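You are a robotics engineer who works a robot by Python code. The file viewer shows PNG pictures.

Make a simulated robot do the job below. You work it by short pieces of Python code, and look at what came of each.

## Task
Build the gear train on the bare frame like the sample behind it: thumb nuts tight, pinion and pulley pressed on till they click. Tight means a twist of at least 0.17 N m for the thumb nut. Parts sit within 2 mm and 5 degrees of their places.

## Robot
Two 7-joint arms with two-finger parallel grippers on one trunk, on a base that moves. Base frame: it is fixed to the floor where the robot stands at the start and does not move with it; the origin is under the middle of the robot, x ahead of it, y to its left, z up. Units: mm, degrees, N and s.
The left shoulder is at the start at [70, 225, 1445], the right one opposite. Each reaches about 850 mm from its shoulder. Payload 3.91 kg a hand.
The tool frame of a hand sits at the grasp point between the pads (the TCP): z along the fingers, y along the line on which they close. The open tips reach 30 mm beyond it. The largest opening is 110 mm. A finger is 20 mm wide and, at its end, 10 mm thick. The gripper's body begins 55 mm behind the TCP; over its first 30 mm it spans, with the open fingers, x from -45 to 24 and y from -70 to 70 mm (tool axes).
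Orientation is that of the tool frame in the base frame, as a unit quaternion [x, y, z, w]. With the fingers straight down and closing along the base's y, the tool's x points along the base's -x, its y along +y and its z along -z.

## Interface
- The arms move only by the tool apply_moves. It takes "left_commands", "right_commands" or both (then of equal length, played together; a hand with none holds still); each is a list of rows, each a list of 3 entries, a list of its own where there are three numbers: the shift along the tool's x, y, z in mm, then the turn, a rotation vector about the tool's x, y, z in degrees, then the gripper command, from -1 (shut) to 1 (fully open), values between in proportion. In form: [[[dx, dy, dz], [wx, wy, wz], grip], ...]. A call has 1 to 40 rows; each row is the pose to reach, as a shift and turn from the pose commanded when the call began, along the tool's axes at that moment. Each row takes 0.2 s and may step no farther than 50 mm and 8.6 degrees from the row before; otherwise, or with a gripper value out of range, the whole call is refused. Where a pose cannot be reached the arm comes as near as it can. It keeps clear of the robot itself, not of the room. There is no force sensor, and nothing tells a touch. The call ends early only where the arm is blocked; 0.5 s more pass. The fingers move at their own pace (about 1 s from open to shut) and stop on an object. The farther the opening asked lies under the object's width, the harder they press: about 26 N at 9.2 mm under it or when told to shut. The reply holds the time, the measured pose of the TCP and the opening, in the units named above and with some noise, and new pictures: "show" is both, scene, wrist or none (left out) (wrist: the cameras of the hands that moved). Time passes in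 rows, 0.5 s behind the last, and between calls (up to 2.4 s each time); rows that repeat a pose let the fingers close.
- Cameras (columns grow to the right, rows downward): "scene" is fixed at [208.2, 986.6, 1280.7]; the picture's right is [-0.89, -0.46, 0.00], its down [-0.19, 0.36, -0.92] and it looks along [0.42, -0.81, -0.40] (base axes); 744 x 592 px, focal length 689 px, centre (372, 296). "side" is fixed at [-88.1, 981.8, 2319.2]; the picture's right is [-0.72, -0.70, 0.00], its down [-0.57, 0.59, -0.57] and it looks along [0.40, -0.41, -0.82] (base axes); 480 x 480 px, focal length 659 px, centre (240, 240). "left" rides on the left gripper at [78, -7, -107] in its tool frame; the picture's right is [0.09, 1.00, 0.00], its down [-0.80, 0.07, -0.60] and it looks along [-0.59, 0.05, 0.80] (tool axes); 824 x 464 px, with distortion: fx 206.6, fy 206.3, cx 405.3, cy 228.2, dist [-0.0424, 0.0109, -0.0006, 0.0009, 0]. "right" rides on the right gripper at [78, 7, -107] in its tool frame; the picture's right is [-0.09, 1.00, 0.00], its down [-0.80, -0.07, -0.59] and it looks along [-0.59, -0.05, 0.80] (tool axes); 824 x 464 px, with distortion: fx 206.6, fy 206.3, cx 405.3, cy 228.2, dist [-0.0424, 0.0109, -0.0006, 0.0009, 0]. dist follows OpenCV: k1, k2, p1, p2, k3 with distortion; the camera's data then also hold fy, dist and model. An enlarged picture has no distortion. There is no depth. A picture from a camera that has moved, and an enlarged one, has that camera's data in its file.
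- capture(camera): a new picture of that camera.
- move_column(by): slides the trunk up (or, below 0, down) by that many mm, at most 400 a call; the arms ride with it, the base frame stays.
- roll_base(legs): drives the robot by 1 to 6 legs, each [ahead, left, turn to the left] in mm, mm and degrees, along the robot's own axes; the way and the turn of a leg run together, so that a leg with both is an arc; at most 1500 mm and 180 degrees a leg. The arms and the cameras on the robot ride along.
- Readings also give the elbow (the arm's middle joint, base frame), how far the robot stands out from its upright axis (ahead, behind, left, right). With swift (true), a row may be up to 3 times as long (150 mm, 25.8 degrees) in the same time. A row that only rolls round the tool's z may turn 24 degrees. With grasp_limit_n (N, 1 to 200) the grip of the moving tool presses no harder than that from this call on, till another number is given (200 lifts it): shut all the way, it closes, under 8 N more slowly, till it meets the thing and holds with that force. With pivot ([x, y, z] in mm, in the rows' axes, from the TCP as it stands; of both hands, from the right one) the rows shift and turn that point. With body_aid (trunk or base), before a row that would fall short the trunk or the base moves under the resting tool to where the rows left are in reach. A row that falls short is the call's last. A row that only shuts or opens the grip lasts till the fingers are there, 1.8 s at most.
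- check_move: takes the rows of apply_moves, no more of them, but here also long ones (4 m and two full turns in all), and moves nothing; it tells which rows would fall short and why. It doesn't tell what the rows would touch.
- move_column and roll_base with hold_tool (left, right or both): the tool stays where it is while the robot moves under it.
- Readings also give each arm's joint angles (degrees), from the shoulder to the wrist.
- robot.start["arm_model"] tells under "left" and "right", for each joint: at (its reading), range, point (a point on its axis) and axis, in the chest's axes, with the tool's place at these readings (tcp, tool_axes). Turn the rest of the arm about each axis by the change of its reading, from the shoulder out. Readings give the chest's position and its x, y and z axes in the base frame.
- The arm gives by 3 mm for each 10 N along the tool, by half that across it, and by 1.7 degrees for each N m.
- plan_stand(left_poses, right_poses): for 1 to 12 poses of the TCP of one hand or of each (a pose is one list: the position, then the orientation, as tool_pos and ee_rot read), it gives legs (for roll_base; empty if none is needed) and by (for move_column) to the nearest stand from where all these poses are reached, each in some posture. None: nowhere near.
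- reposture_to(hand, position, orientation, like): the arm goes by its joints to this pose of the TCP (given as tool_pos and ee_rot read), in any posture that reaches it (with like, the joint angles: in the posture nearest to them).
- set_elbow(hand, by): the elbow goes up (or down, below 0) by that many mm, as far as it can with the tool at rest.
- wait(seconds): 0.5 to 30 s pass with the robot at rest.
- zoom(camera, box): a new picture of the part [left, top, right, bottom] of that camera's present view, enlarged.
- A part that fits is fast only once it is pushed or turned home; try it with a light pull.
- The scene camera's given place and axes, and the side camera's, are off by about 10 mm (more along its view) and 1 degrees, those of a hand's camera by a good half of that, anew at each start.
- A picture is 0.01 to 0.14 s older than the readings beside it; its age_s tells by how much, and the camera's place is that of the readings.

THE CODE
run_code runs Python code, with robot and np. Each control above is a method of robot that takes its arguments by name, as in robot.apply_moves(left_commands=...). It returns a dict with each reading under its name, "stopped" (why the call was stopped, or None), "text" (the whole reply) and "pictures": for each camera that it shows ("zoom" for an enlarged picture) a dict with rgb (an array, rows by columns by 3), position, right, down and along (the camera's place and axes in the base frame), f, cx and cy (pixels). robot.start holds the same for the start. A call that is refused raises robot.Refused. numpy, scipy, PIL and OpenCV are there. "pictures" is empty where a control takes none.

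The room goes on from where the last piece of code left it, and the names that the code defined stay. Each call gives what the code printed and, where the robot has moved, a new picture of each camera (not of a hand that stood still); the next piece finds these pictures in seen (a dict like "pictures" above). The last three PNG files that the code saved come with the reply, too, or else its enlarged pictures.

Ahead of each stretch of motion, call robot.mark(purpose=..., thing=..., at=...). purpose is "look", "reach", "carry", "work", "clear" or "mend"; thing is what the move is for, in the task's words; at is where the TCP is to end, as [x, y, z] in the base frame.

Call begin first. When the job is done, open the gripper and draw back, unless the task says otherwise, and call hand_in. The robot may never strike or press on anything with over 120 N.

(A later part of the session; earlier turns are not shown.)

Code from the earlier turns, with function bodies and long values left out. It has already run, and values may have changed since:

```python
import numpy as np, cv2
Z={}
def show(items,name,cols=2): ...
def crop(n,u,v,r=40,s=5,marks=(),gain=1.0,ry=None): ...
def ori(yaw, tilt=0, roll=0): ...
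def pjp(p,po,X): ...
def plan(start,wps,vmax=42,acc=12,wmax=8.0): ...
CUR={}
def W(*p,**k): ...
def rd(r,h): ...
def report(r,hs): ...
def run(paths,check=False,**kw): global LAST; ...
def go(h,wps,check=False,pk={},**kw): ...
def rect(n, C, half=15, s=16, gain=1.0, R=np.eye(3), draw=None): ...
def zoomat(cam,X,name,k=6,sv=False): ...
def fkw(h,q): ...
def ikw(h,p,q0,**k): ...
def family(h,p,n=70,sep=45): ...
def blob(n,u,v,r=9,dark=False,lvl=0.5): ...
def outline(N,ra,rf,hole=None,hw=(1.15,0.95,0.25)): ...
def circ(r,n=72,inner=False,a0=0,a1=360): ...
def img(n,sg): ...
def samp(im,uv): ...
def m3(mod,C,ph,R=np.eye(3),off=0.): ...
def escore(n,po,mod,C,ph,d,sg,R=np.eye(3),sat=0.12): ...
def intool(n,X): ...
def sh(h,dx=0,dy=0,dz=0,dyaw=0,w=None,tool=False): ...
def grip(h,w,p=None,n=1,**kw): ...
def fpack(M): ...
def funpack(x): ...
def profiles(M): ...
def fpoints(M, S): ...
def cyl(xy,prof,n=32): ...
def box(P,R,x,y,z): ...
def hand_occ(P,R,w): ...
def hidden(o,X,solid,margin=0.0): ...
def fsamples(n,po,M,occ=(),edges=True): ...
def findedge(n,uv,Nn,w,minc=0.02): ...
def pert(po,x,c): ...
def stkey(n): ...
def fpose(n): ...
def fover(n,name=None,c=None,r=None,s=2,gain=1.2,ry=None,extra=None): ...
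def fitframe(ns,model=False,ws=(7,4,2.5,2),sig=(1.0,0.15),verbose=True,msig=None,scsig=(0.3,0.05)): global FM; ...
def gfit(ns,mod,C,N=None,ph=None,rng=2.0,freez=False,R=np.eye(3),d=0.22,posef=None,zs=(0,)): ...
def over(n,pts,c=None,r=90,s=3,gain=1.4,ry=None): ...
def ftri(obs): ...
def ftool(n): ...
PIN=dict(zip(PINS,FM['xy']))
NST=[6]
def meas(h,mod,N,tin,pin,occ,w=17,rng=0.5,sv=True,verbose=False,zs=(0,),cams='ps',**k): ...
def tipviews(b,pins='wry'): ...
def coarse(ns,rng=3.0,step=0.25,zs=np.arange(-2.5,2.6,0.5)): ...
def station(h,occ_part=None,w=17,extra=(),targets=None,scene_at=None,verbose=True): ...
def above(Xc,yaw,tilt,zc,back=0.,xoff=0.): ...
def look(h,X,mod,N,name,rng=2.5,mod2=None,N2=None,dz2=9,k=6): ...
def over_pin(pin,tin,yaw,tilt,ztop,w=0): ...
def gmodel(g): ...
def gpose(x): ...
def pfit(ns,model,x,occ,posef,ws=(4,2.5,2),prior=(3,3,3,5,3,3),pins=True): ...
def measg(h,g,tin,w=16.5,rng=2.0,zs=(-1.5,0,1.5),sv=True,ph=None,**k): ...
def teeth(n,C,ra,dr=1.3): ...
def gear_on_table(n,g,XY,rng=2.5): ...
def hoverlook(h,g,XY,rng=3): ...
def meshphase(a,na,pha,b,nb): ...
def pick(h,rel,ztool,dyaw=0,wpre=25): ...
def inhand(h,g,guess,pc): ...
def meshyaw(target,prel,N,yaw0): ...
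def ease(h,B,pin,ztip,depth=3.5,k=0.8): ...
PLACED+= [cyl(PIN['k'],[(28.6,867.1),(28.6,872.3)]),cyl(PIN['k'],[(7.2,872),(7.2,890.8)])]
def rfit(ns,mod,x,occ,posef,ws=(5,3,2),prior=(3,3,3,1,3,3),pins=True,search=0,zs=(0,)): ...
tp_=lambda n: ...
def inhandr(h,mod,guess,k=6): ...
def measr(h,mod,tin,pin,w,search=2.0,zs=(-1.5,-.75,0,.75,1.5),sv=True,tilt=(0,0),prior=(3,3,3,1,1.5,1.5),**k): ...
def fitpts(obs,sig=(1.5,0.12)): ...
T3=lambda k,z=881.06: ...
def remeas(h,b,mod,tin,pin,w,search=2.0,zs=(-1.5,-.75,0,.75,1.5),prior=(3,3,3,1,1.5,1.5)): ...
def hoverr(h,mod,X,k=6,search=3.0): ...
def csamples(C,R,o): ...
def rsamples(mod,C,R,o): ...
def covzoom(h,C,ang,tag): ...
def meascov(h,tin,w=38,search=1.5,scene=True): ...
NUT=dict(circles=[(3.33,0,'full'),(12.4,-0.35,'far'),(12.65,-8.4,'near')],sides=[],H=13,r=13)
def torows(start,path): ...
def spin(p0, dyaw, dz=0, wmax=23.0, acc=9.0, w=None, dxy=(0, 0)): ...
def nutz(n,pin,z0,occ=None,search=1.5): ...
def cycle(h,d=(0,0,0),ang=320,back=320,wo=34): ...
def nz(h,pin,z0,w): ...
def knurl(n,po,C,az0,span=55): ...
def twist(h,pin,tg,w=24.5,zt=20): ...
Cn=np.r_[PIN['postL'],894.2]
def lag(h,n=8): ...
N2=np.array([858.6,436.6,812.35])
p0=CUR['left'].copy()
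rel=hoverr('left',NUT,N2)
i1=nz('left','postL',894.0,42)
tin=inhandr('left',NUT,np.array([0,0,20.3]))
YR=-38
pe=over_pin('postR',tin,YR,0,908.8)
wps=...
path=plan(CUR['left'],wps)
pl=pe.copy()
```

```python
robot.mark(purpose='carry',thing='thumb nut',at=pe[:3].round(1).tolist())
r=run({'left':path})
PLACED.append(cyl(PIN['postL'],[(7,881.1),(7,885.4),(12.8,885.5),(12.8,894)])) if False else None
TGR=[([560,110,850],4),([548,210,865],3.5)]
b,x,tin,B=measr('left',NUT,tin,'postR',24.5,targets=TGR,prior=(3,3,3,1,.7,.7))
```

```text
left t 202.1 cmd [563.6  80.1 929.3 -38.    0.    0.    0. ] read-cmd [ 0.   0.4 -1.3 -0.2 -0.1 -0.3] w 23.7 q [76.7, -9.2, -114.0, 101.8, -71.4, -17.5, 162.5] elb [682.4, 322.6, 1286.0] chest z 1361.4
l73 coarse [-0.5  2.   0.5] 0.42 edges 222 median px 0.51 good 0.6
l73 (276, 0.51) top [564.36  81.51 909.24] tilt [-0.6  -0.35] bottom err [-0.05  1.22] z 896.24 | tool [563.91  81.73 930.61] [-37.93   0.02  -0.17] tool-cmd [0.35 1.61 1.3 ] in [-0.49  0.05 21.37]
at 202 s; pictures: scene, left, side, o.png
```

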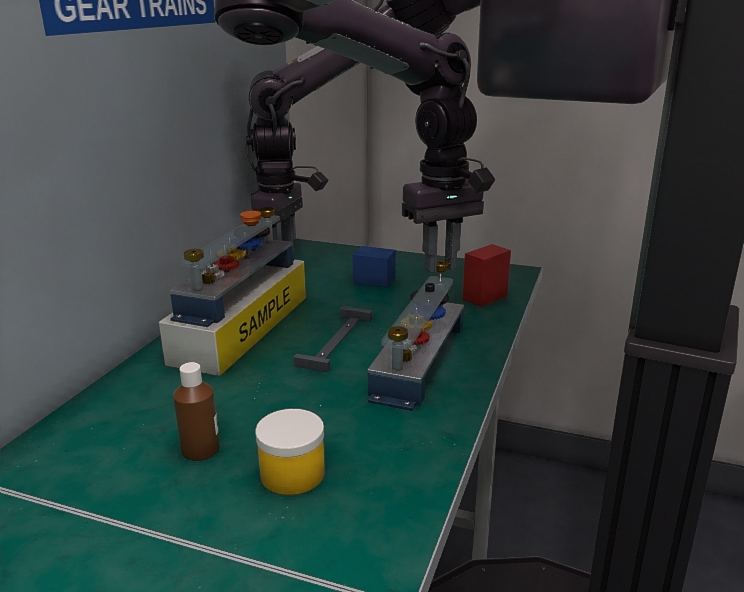

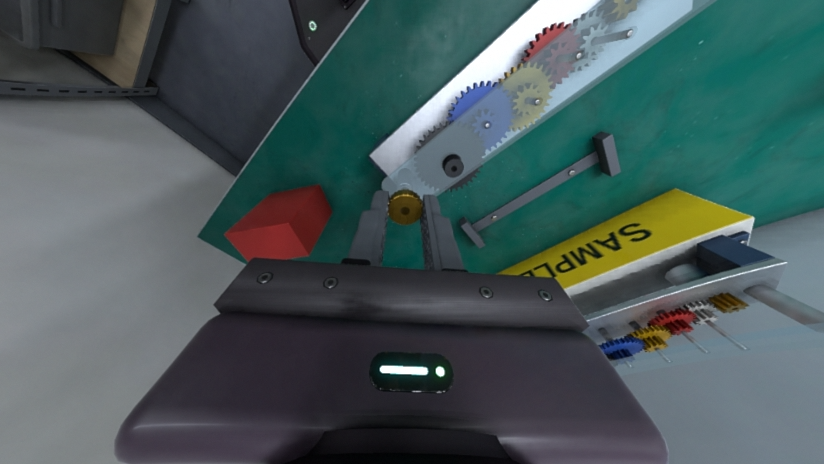

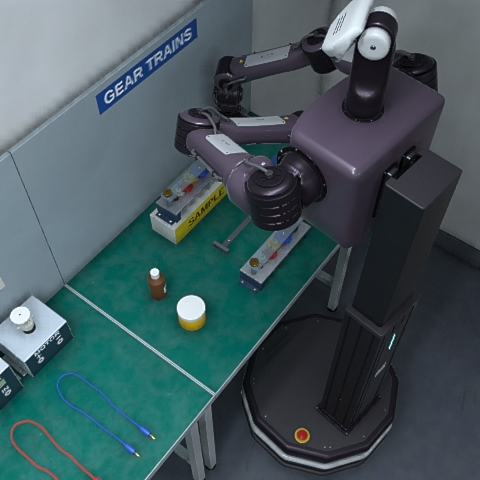

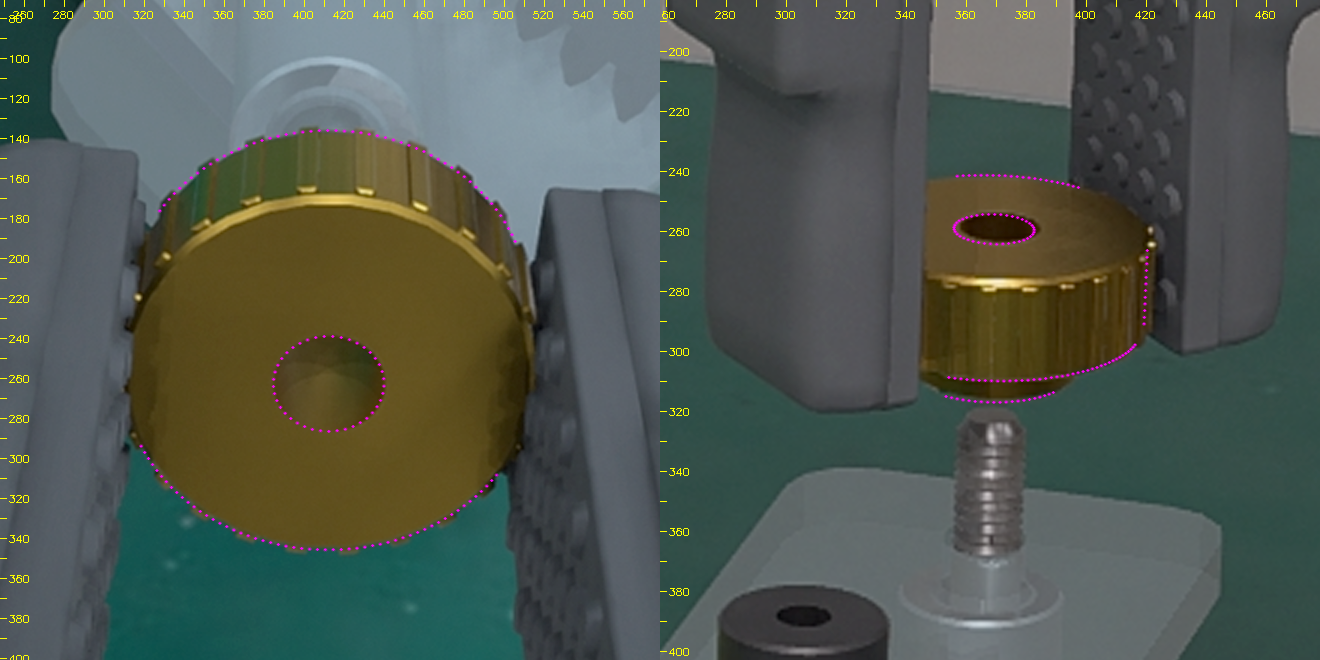

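```python
def ringpts(xy,r_,z,n=60):
    a=np.linspace(0,2*np.pi,n);return np.c_[xy[0]+r_*np.cos(a),xy[1]+r_*np.sin(a),np.full(n,z)]
pts=[ringpts(PIN['k'],7,890.6),ringpts(PIN['k'],2,890.6,16),ringpts(PIN['postR'],7,877.1)]+[ringpts(PIN[k],2,881,12) for k in 'bryw']
show([over(n,pts,c=(412,232),r=412,s=1) for n in [b+'f0',b+'f1']],'a.png',2)
```

```text
at 202 s; pictures: a.png
```

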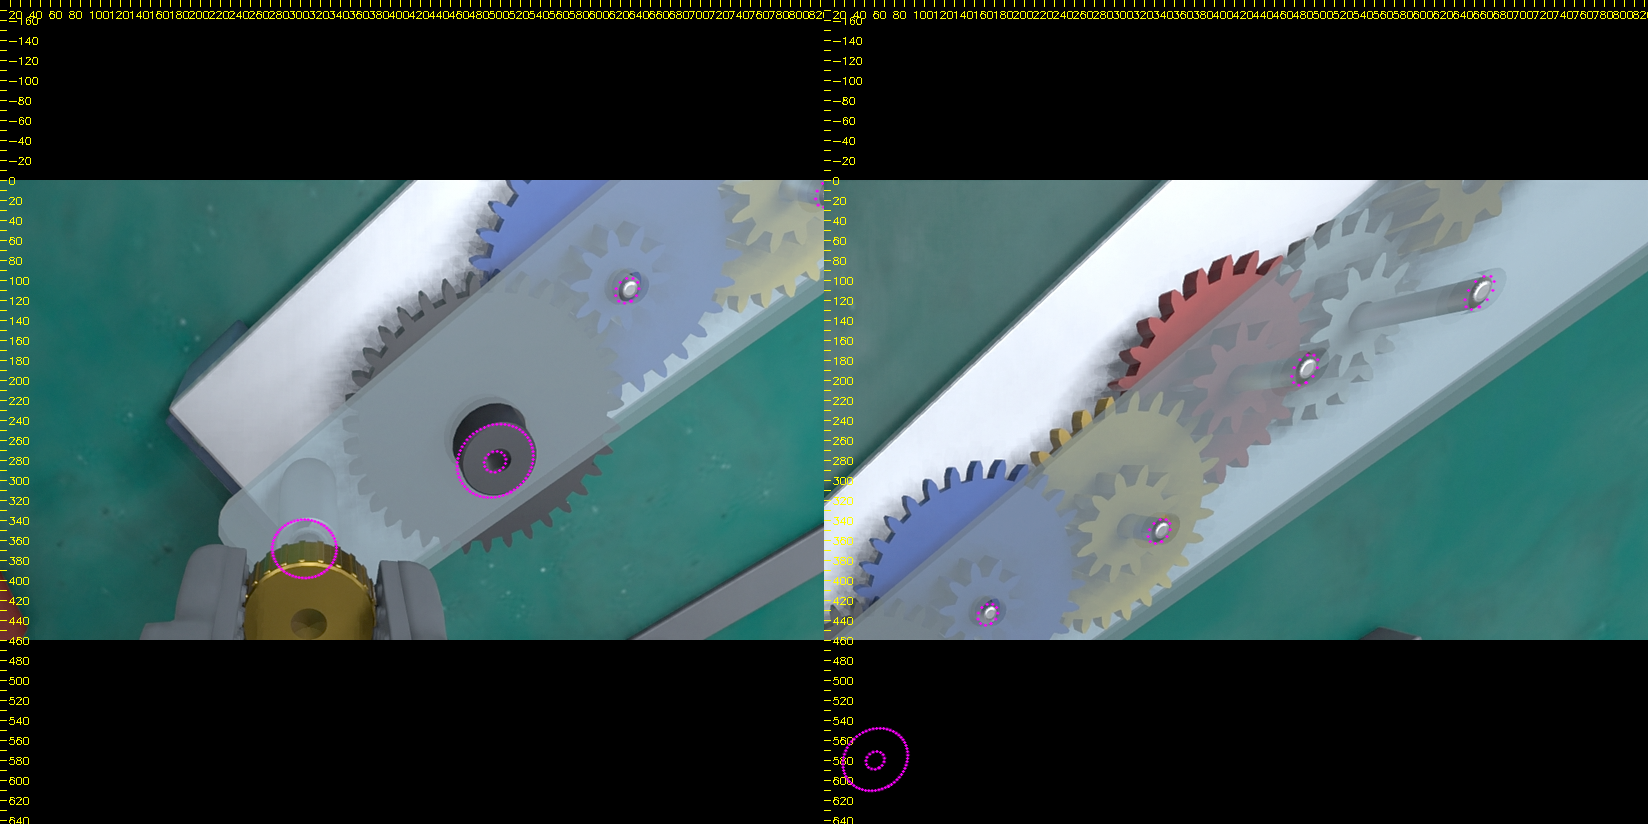

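```python
def px(n,X): return pjp(Z[n],fpose(n),np.array(X,float))
ims=[crop(b+'f0',*px(b+'f0',np.r_[PIN['k'],890.6]),r=50,s=4,marks=[px(b+'f0',np.r_[PIN['k'],890.6])])]
for n,k in [('f0','b'),('f1','y'),('f1','r'),('f1','w')]:
    ims.append(crop(b+n,*px(b+n,np.r_[PIN[k],881.06]),r=25,s=8,marks=[px(b+n,np.r_[PIN[k],881.06])]))
ims.append(crop(b+'s',*px(b+'s',np.r_[PIN['postR'],892]),r=50,s=4,marks=[px(b+'s',np.r_[PIN['postR'],892.1]),px(b+'s',np.r_[PIN['postR'],882])],gain=1.4))
show(ims,'a.png',3)
P,R=ftool(b+'p');xs,vis,st=rfit([b+'s'],NUT,np.r_[x[:3],0,0,0],hand_occ(P,R,25),fpose,prior=(2,2,.3,1,.1,.1));print(xs.round(2),st,'scene-right err',(xs[:2]-PIN['postR'])@[-0.931,-0.366])
```

```text
[564.03  81.05 909.25   0.    -0.    -0.01] (120, 0.28) scene-right err 0.10030349533026414
at 202 s; pictures: a.png
```

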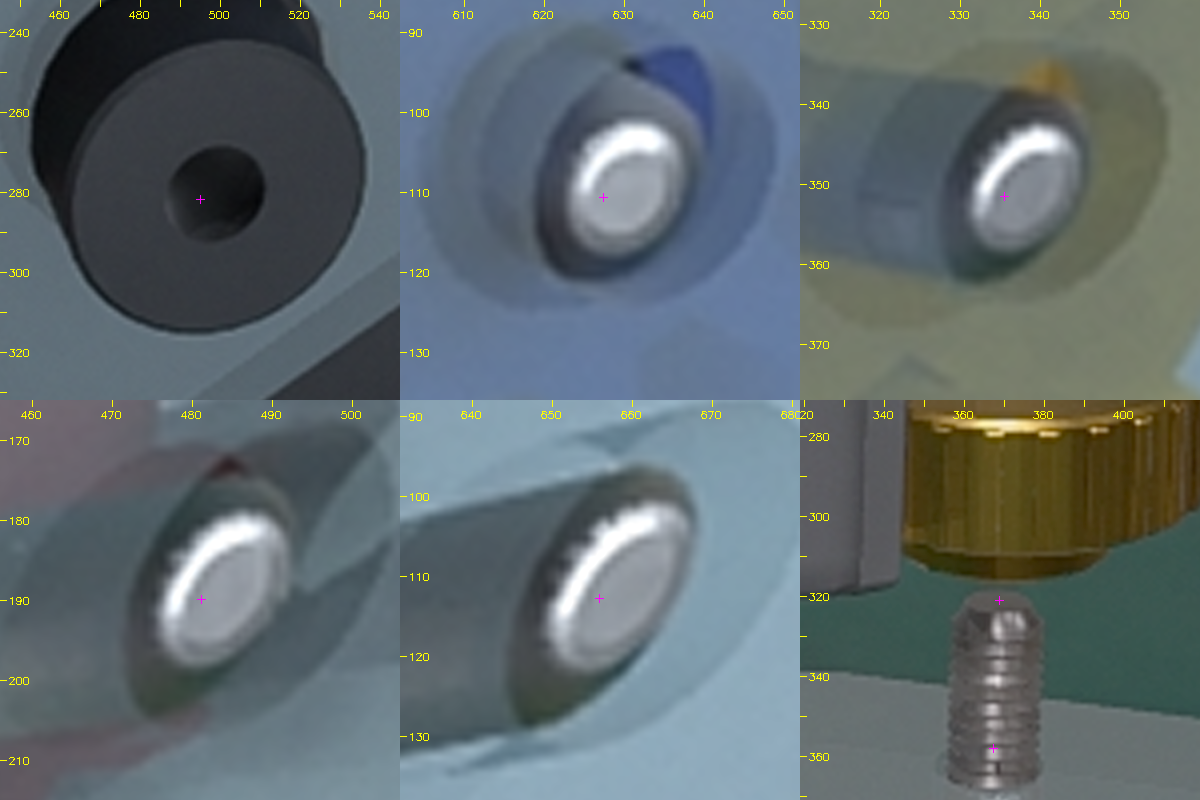

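```python
fitpts([(b+'f0',np.r_[PIN['b'],881.06],630.8,110),(b+'f1',np.r_[PIN['y'],881.06],338.8,351),(b+'f1',np.r_[PIN['r'],881.06],484.8,189.3),(b+'f1',np.r_[PIN['w'],881.06],659.3,112),(b+'f0',np.r_[PIN['k'],890.6],499,280.4)])
x,tin,B=remeas('left',b,NUT,tin,'postR',24.5,prior=(3,3,3,1,.7,.7))
ns=[b+'p',b+'f0',b+'f1'];fitframe(ns,ws=(2,2),verbose=True)
x2,tin2,B2=remeas('left',b,NUT,tin,'postR',24.5,prior=(3,3,3,1,.7,.7))
```

```text
pts [-0.71  1.23  1.06 -0.06 -0.    0.12] [ 0.6 -0.1 -0.1 -0.2 -0.5 -0.1 -0.  -0.2  0.   0.7]
l73 (271, 0.47) top [564.25  80.64 909.05] tilt [-0.42 -0.26] bottom err [-0.19  0.39] z 896.05 | tool [563.6   81.07 930.96] [-37.99  -0.08  -0.05] tool-cmd [0.04 0.95 1.65] in [-0.81  0.05 21.91]
('left', 498.4, 122.1, 1036.9) [-0.62  1.41  0.92 -0.08 -0.05  0.12]
{'l73p': (5, 0.34), 'l73f0': (47, 0.4), 'l73f1': (156, 0.34)}
l73 (272, 0.46) top [564.2   80.88 909.13] tilt [-0.44 -0.24] bottom err [-0.23  0.63] z 896.13 | tool [563.62  81.27 930.87] [-37.99  -0.03  -0.06] tool-cmd [0.07 1.15 1.56] in [-0.71  0.03 21.74]
at 202 s; pictures: o.png
```

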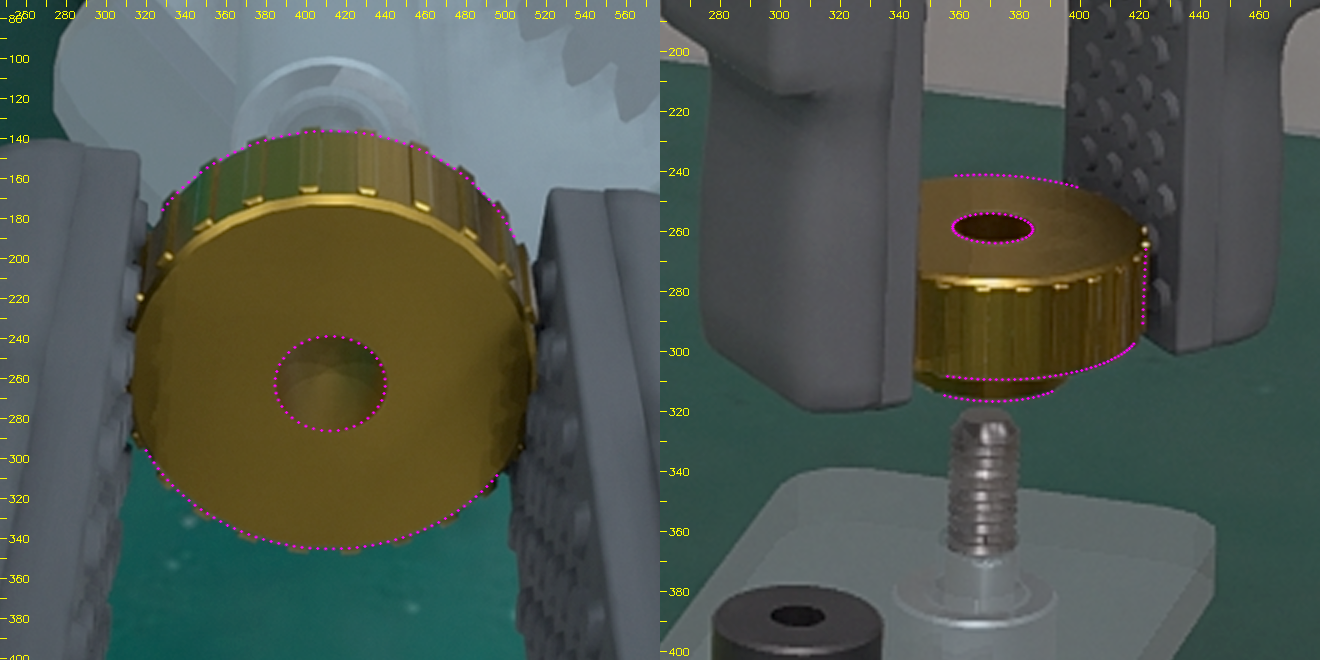

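```python
p1=sh('left',0.15,-0.35,-3.0);p2=sh('left',0.15,-0.35,-11.8)
robot.mark(purpose='carry',thing='thumb nut',at=p2[:3].round(1).tolist())
r=go('left',[W(p1,v=3,r=0.5),W(p2,v=2.2)])
b,x,tin2,B=measr('left',NUT,tin,'postR',24.5,targets=TGR,prior=(3,3,3,1,.7,.7))
i1=nz('left','postR',x[2],24.5)
```

```text
left t 203.4 cmd [563.7  79.8 917.5 -38.    0.    0.    0. ] read-cmd [ 0.8 -0.7  0.3 -0.2 -0.2 -0.3] w 23.7 q [75.5, -9.4, -115.2, 100.1, -70.2, -18.1, 161.1] elb [679.9, 322.2, 1280.1] chest z 1361.4
l74 coarse [0.75 0.75 0.5 ] 0.41 edges 205 median px 0.53 good 0.59
l74 (280, 0.55) top [564.89  80.54 897.86] tilt [-0.56 -0.34] bottom err [0.48 0.25] z 884.86 | tool [564.56  80.74 919.4 ] [-37.85  -0.07  -0.05] tool-cmd [0.85 0.97 1.89] in [-0.42  0.02 21.54]
n75s [564.49  80.16 897.86] (152, 0.33)
at 203 s; pictures: scene, left, side, o.png
```

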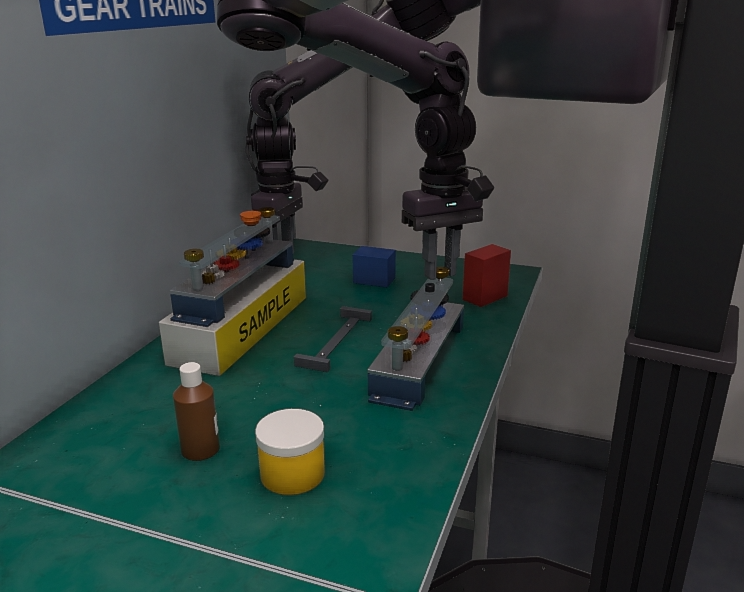

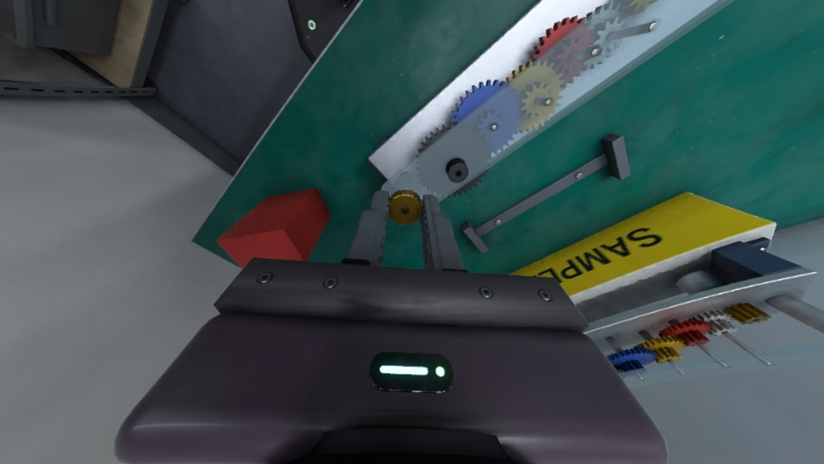

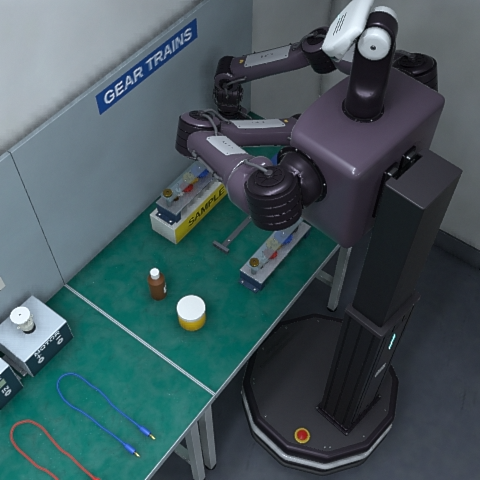

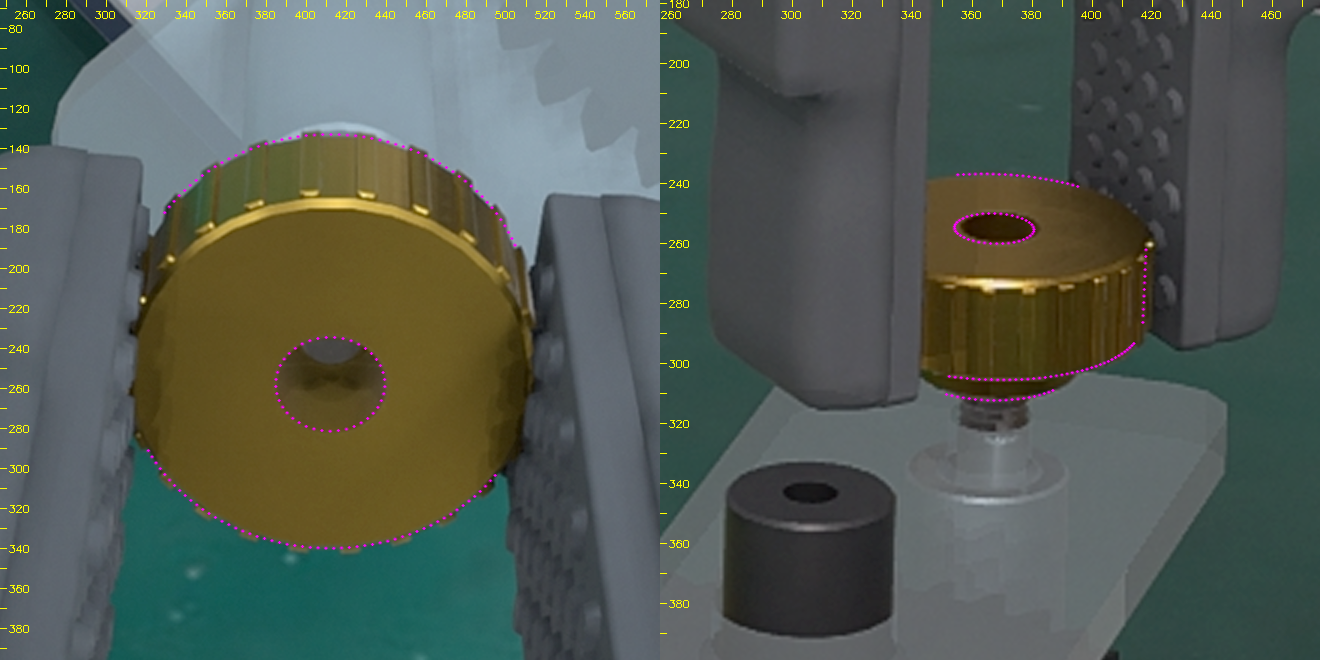

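```python
s=spin(CUR['left'],-320,-0.9);s[:,2]-=np.minimum(1,np.arange(1,len(s)+1)/3)*0.3
robot.mark(purpose='work',thing='thumb nut',at=s[-1,:3].round(1).tolist())
try: r=run({'left':s})
except robot.Refused as e:
    print(e);r=run({'left':spin(CUR['left'],-320,-1.2)})
b,x,tin2,B=measr('left',NUT,tin,'postR',24.5,targets=TGR,prior=(3,3,3,1,.7,.7))
```

```text
left t 207.2 cmd [ 563.7   79.8  916.3 -358.     0.     0.     0. ] read-cmd [ 0.7  0.5  2.   0.2 -0.2 -0.1] w 23.7 q [84.4, -14.1, -122.0, 101.8, -61.0, -11.4, -153.7] elb [685.5, 301.8, 1322.3] chest z 1360.3
l76 coarse [-0.25  0.    0.5 ] 0.41 edges 266 median px 0.26 good 0.79
l76 (194, 0.47) top [564.64  80.61 897.06] tilt [-0.21  0.28] bottom err [0.08 0.41] z 884.06 | tool [564.38  80.53 918.27] [-357.67   -0.12   -0.02] tool-cmd [0.67 0.76 1.96] in [-0.3   0.07 21.21]
at 207 s; pictures: scene, left, side, o.png
```

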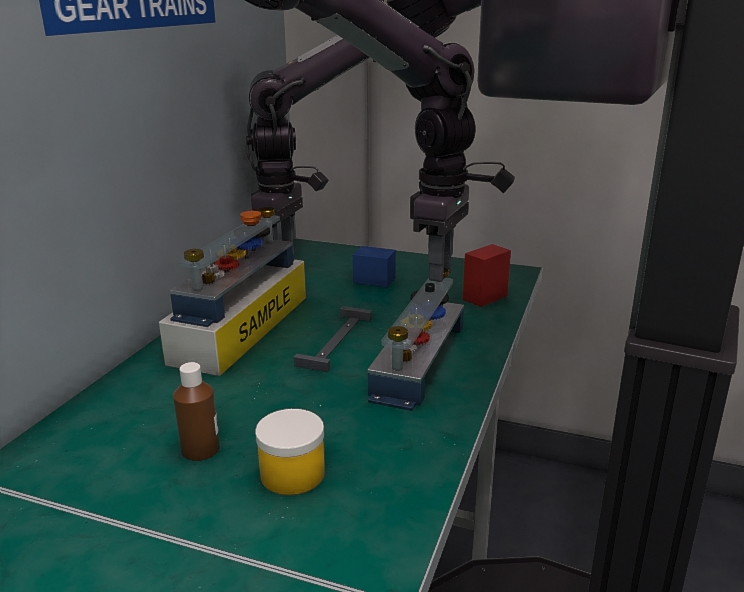

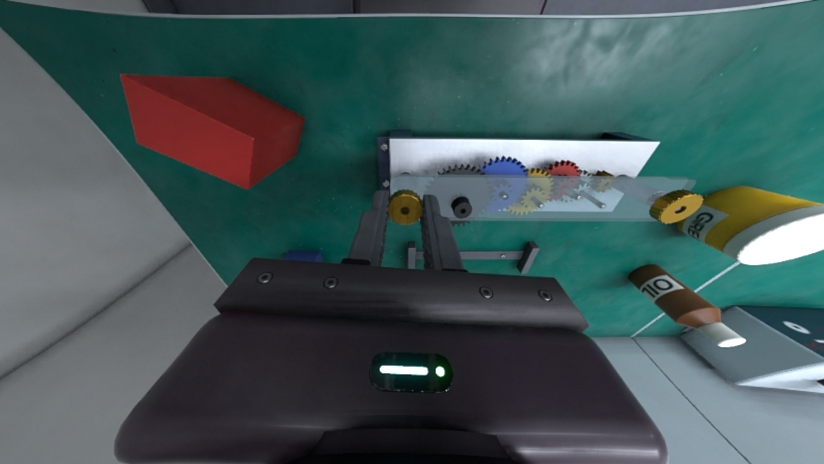

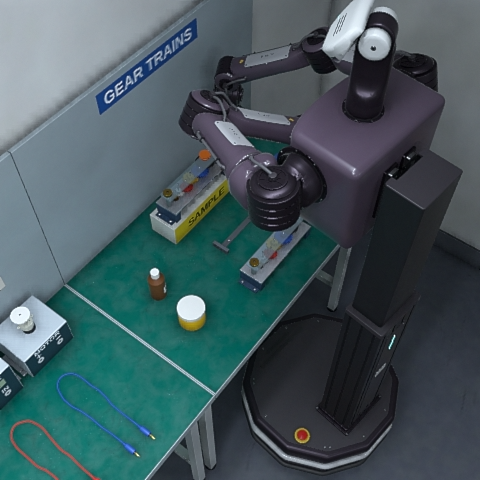

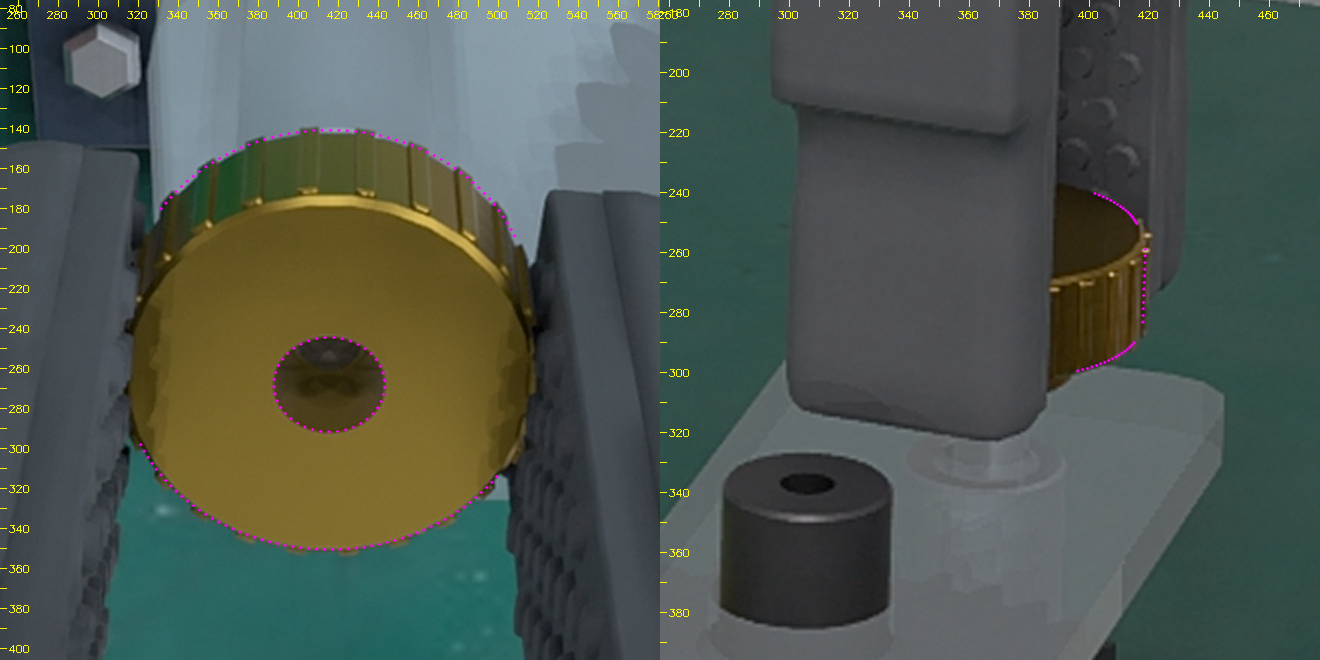

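```python
p=CUR['left'].copy();p[6]=34
path=np.vstack([[p],spin(p,320,0)])
robot.mark(purpose='work',thing='thumb nut',at=path[-1,:3].round(1).tolist())
r=run({'left':path})
b,x,tin2,B=measr('left',NUT,[0,0,20.5],'postR',34,targets=TGR,prior=(3,3,3,1,.7,.7))
i1=nz('left','postR',x[2],34)
def corr(ti,z=20.3,k=0.8):
    d=ori(*CUR['left'][3:6])@(np.array(ti)-[0,0,z])*k;return np.clip(d,-1.5,1.5)
print(corr(tin2))
```

```text
left t 211.6 cmd [563.7  79.8 916.3 -38.    0.    0.   34. ] read-cmd [ 0.3  1.3  1.3  0.4 -0.3 -0. ] w 33.9 q [70.6, -6.9, -111.2, 99.2, -74.6, -22.0, 158.7] elb [674.9, 335.4, 1256.1] chest z 1360.8
l77 coarse [1.   0.75 0.  ] 0.4 edges 210 median px 0.36 good 0.7
l77 (357, 0.48) top [564.73  80.25 897.01] tilt [-0.04 -0.32] bottom err [0.31 0.08] z 884.01 | tool [565.46  81.59 918.64] [-37.45  -0.18  -0.02] tool-cmd [1.75 1.83 2.33] in [-0.31 -1.52 21.63]
n78s [564.49  80.16 896.97] (176, 0.25)
[-0.55434756 -1.1093309  -1.06204997]
at 212 s; pictures: scene, left, side, o.png
```

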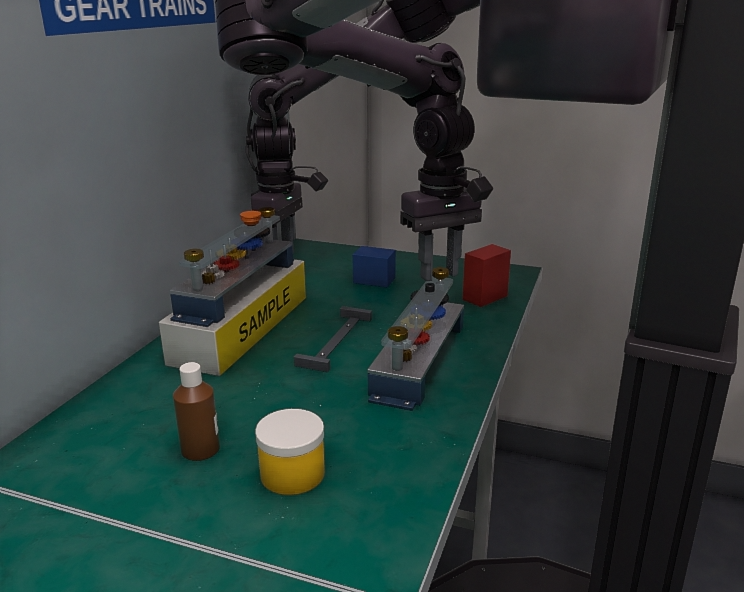

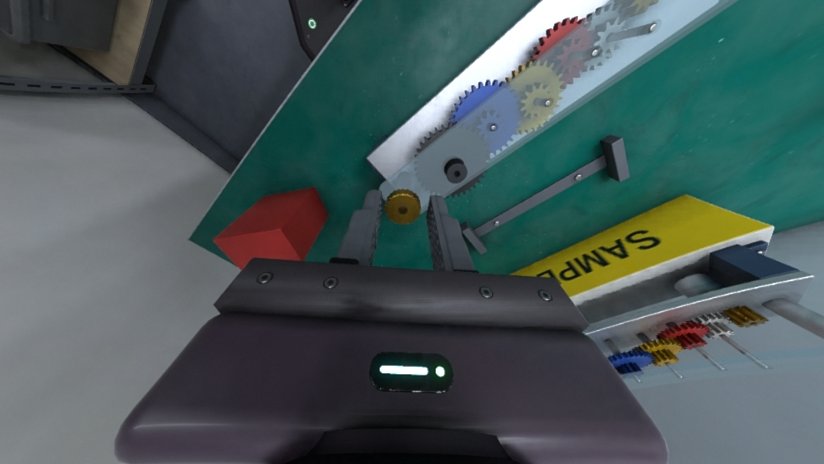

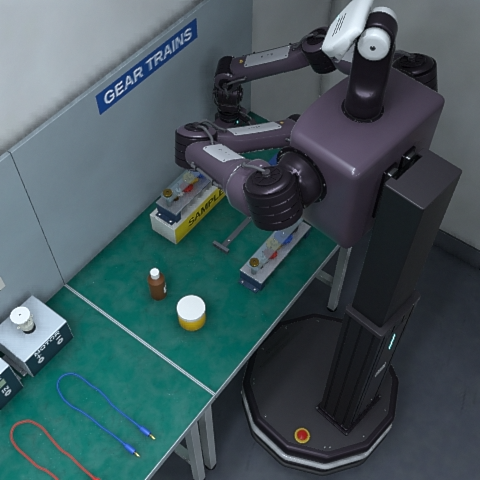

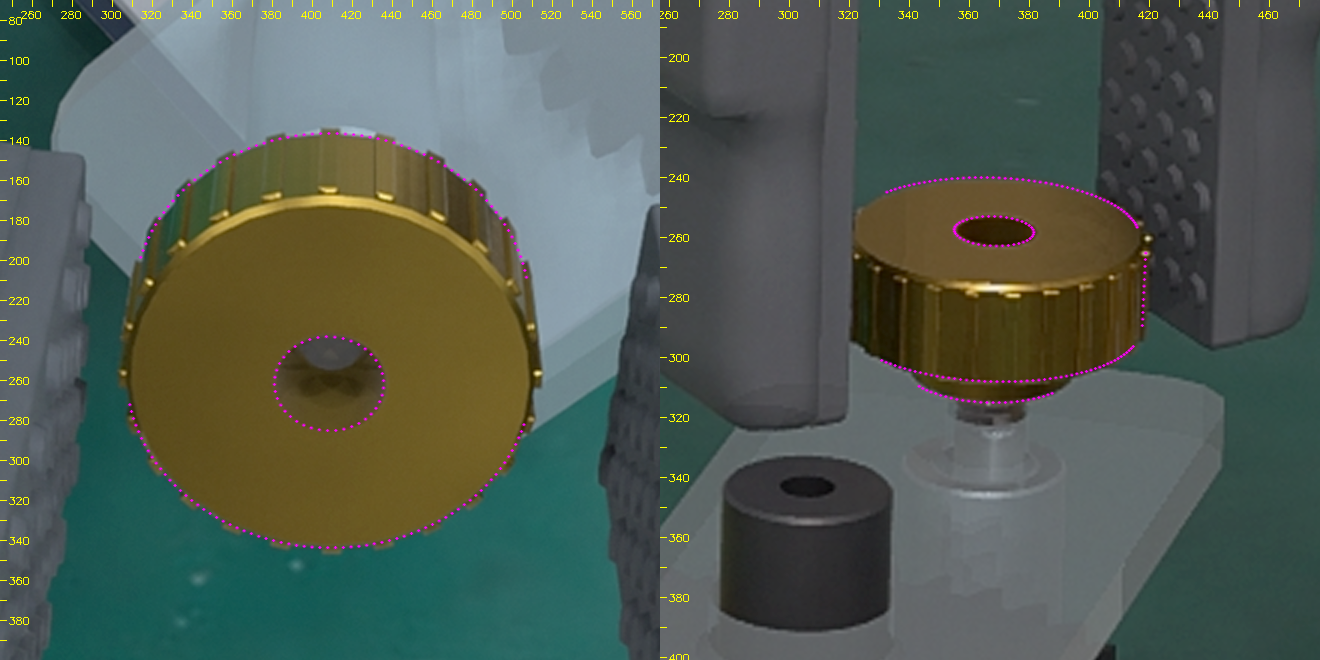

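```python
d=corr(tin2,k=0.7)
for i,back in enumerate([320,320,260]):
    path=cycle('left',d,back=back)
    robot.mark(purpose='work',thing='thumb nut',at=path[-1,:3].round(1).tolist())
    r=run({'left':path})
    if r['stopped']: break
    zexp=896.97-0.89*(i+1)
    b,x,tin2,B=measr('left',NUT,[0,0,20.5],'postR',34,targets=TGR,prior=(3,3,3,1,.7,.7))
    i1=nz('left','postR',zexp,34)
    if abs(x[2]-zexp)>0.6: print('unexpected');break
    d=corr(tin2,k=0.6);print(d.round(2))
```

```text
left t 220.2 cmd [563.2  78.8 914.5 -38.    0.    0.   34. ] read-cmd [ 0.2 -0.2  0.7 -0.1 -0.1 -0.1] w 33.9 q [70.7, -7.4, -111.8, 98.8, -74.1, -22.0, 158.5] elb [671.8, 330.4, 1257.7] chest z 1360.6
l79 coarse [-1.25  0.5   1.  ] 0.4 edges 202 median px 0.37 good 0.63
l79 (353, 0.42) top [564.46  80.28 896.14] tilt [-0.08 -0.11] bottom err [-0.01  0.1 ] z 883.14 | tool [564.24  80.31 916.05] [-37.94  -0.02  -0.12] tool-cmd [1.02 1.51 1.55] in [-0.2   0.06 19.9 ]
n80s [564.49  80.16 896.1 ] (173, 0.23)
[ 0.12 -0.04  0.24]
left t 229.0 cmd [563.3  78.8 913.8 -38.    0.    0.   34. ] read-cmd [ 0.9 -0.5 -0.3  0.2 -0.2  0.2] w 33.9 q [69.9, -7.1, -110.9, 98.7, -74.9, -22.5, 158.2] elb [671.8, 334.5, 1249.8] chest z 1359.2
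l81 coarse [0.  2.  0.5] 0.4 edges 197 median px 0.44 good 0.63
l81 (347, 0.45) top [564.52  80.26 895.22] tilt [-0.29 -0.25] bottom err [0.09 0.03] z 882.22 | tool [563.85  79.22 915.84] [-37.76  -0.17   0.06] tool-cmd [0.51 0.46 1.99] in [ 0.04  1.26 20.61]
n82s [564.49  80.16 895.22] (174, 0.22)
[ 0.44  0.61 -0.19]
left t 237.2 cmd [563.8  79.4 912.8 -98.    0.    0.   34. ] read-cmd [ 1.2  0.3 -0.2  0.1  0.1  0.1] w 33.9 q [72.4, -8.1, -113.7, 98.9, -71.8, -20.6, 99.2] elb [673.9, 327.9, 1262.3] chest z 1360.8
l83 coarse [ 1.5   2.25 -1.  ] 0.56 edges 135 median px 0.16 good 0.85
l83 (350, 0.27) top [564.41  80.39 894.41] tilt [-0.19  0.03] bottom err [-0.09  0.19] z 881.41 | tool [565.57  80.47 912.83] [-97.67  -0.11   0.12] tool-cmd [1.79 1.1  0.07] in [-0.27 -1.09 18.43]
n84s [564.5   80.16 894.32] (190, 0.18)
[-0.67 -0.07  1.12]
at 237 s; pictures: scene, left, side, o.png
```

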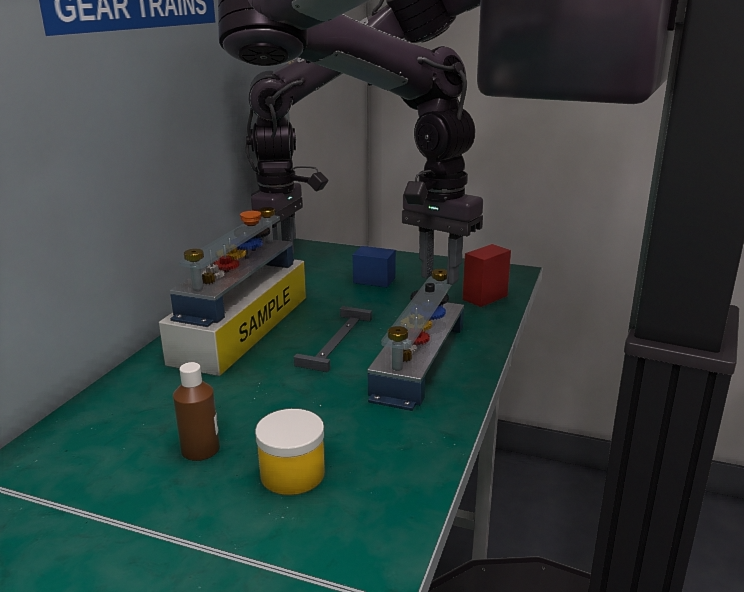

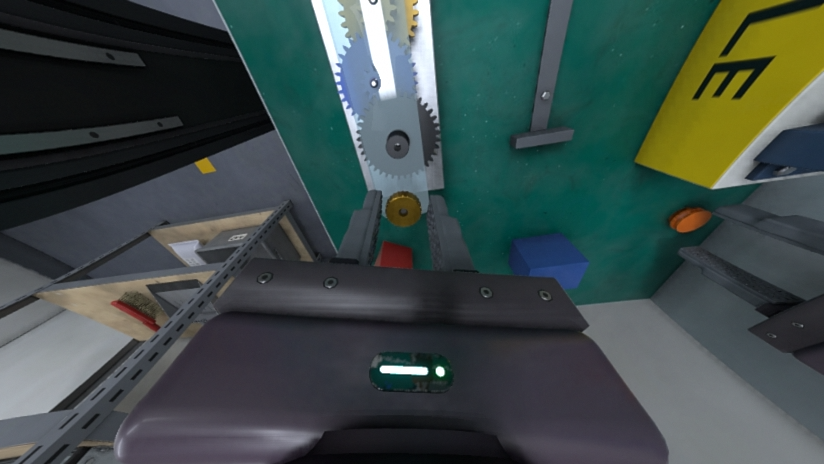

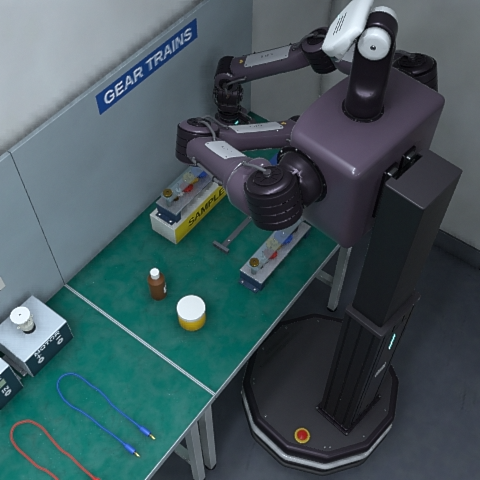

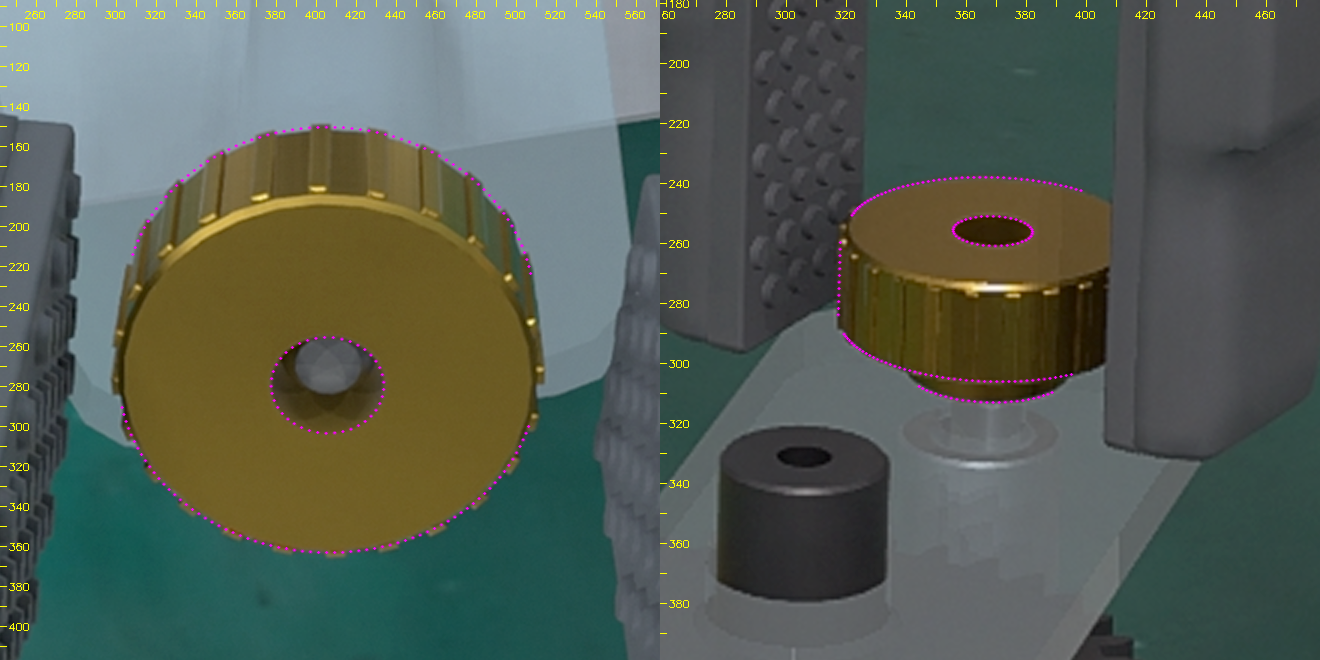

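```python
p=sh('left',-0.9,-0.1,1.2);pc=p.copy();pc[6]=0
s=spin(pc,-198,-0.5,wmax=20,acc=4)
path=np.vstack([[p],[pc],s])
robot.mark(purpose='work',thing='thumb nut',at=path[-1,:3].round(1).tolist())
r=run({'left':path});b1=twist('left','postR',TGR)
CnR=np.r_[PIN['postR'],894.0];print(knurl(b1+'s',fpose(b1+'s'),CnR,70,span=35));i1=nz('left','postR',893.9,24.5)
```

```text
left t 241.3 cmd [ 562.9   79.3  913.5 -296.     0.     0.     0. ] read-cmd [ 0.2  0.3 -0.4  0.3  0.2 -0.1] w 24.0 q [79.4, -12.1, -119.6, 100.0, -64.9, -14.9, -94.7] elb [683.3, 309.3, 1300.2] chest z 1363.1
l85 coarse [ 0.25 -0.75  1.  ] 0.63 edges 12 median px 0.12 good 1.0
l85 (240, 0.44) top [564.19  80.72 894.05] tilt [ 0.08 -0.1 ] bottom err [-0.28  0.58] z 881.05 | tool [563.82  79.74 913.65] [-295.78    0.11   -0.13] tool-cmd [0.94 0.47 0.18] in [-1.01  0.05 19.6 ]
   lag cam 0.22 read 0.27 | knurl world 12.37  in hand 8.14 (23.0, -0.6)
(13.66362539000947, 23.0, -0.8)
n86s [564.49  80.16 893.84] (101, 0.28)
at 241 s; pictures: scene, left, side, o.png
```

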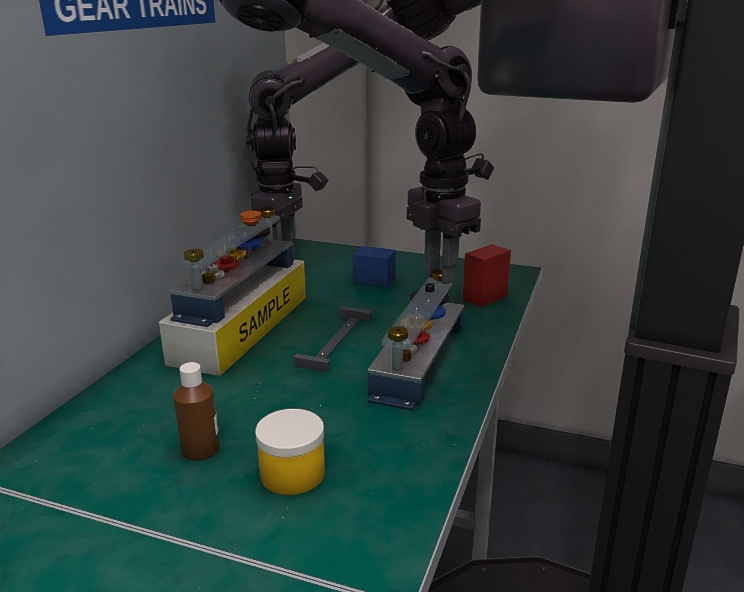

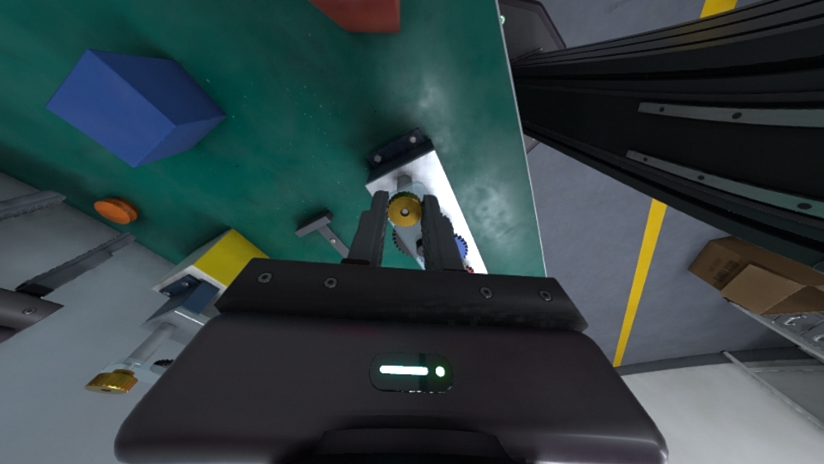

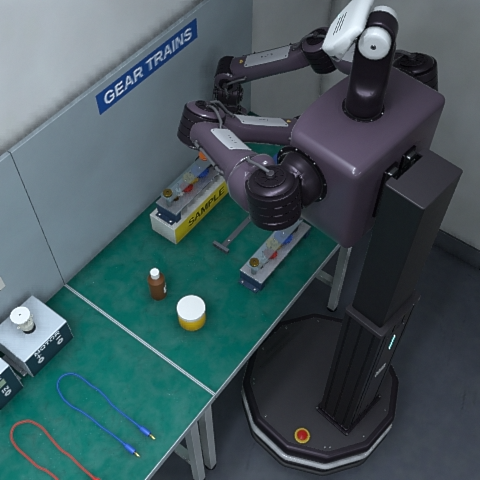

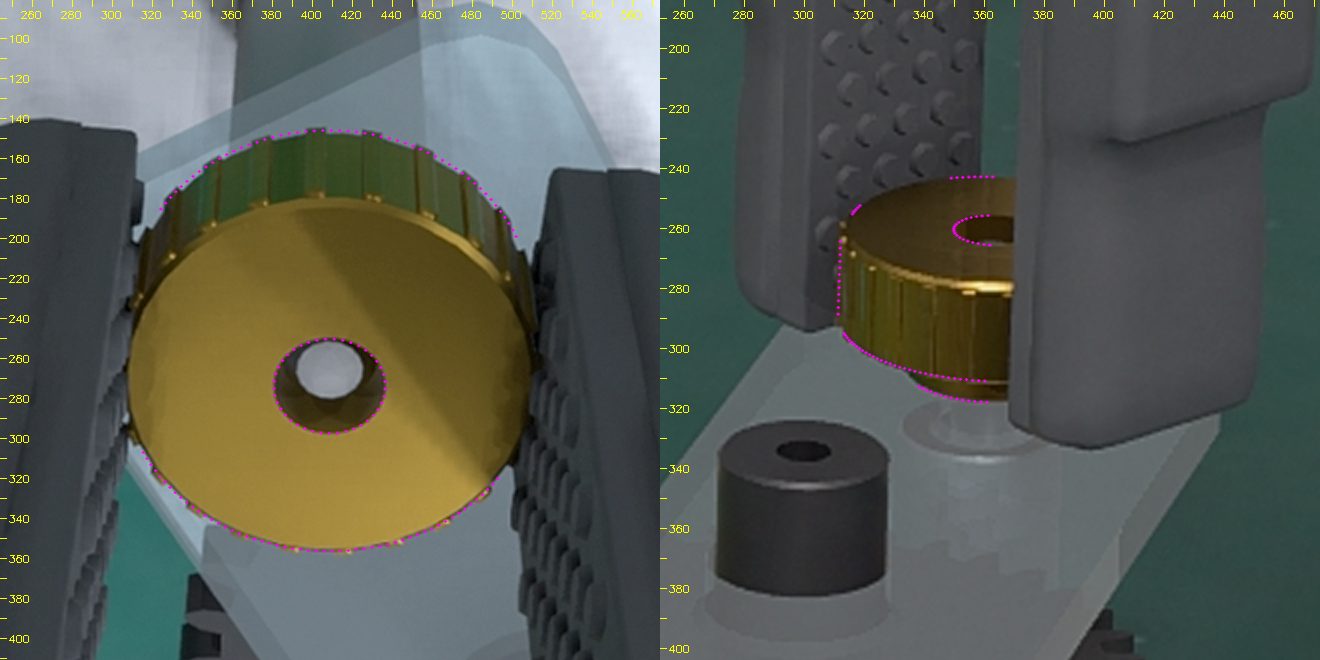

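```python
path=spin(CUR['left'],-10,0,wmax=4,acc=3)
robot.mark(purpose='work',thing='thumb nut',at=path[-1,:3].round(1).tolist())
r=run({'left':path});b2=twist('left','postR',TGR)
for bb in [b1,b2]: print(bb,knurl(bb+'s',fpose(bb+'s'),CnR,65,span=30))
show([crop(bb+'s',*pjp(Z[bb+'s'],fpose(bb+'s'),CnR-[0,0,4]),r=60,s=5,gain=1.5) for bb in [b1,b2]],'k.png',2)
```

```text
left t 242.1 cmd [ 562.9   79.3  913.5 -306.     0.     0.     0. ] read-cmd [ 0.4  0.4  0.3  0.3 -0.  -0.4] w 23.6 q [80.9, -12.7, -120.7, 100.5, -63.1, -13.7, -103.7] elb [680.9, 305.5, 1308.6] chest z 1363.1
l87 coarse [ 0.25 -1.5  -1.5 ] 0.66 edges 4 median px 0.97 good 0.5
l87 (211, 0.36) top [563.89  81.83 894.47] tilt [ 0.25 -0.01] bottom err [-0.6   1.73] z 881.47 | tool [563.61  81.19 914.55] [-305.53   -0.15   -0.25] tool-cmd [0.73 1.93 1.08] in [-0.74  0.05 20.08]
   lag cam 0.47 read 0.26 | knurl world 11.92  in hand 2.45 (25.1, -0.7)
l85 (14.059654361526922, 24.5, -0.8)
l87 (13.304232228462451, 19.7, -0.9)
at 242 s; pictures: scene, left, side, o.png, k.png
```

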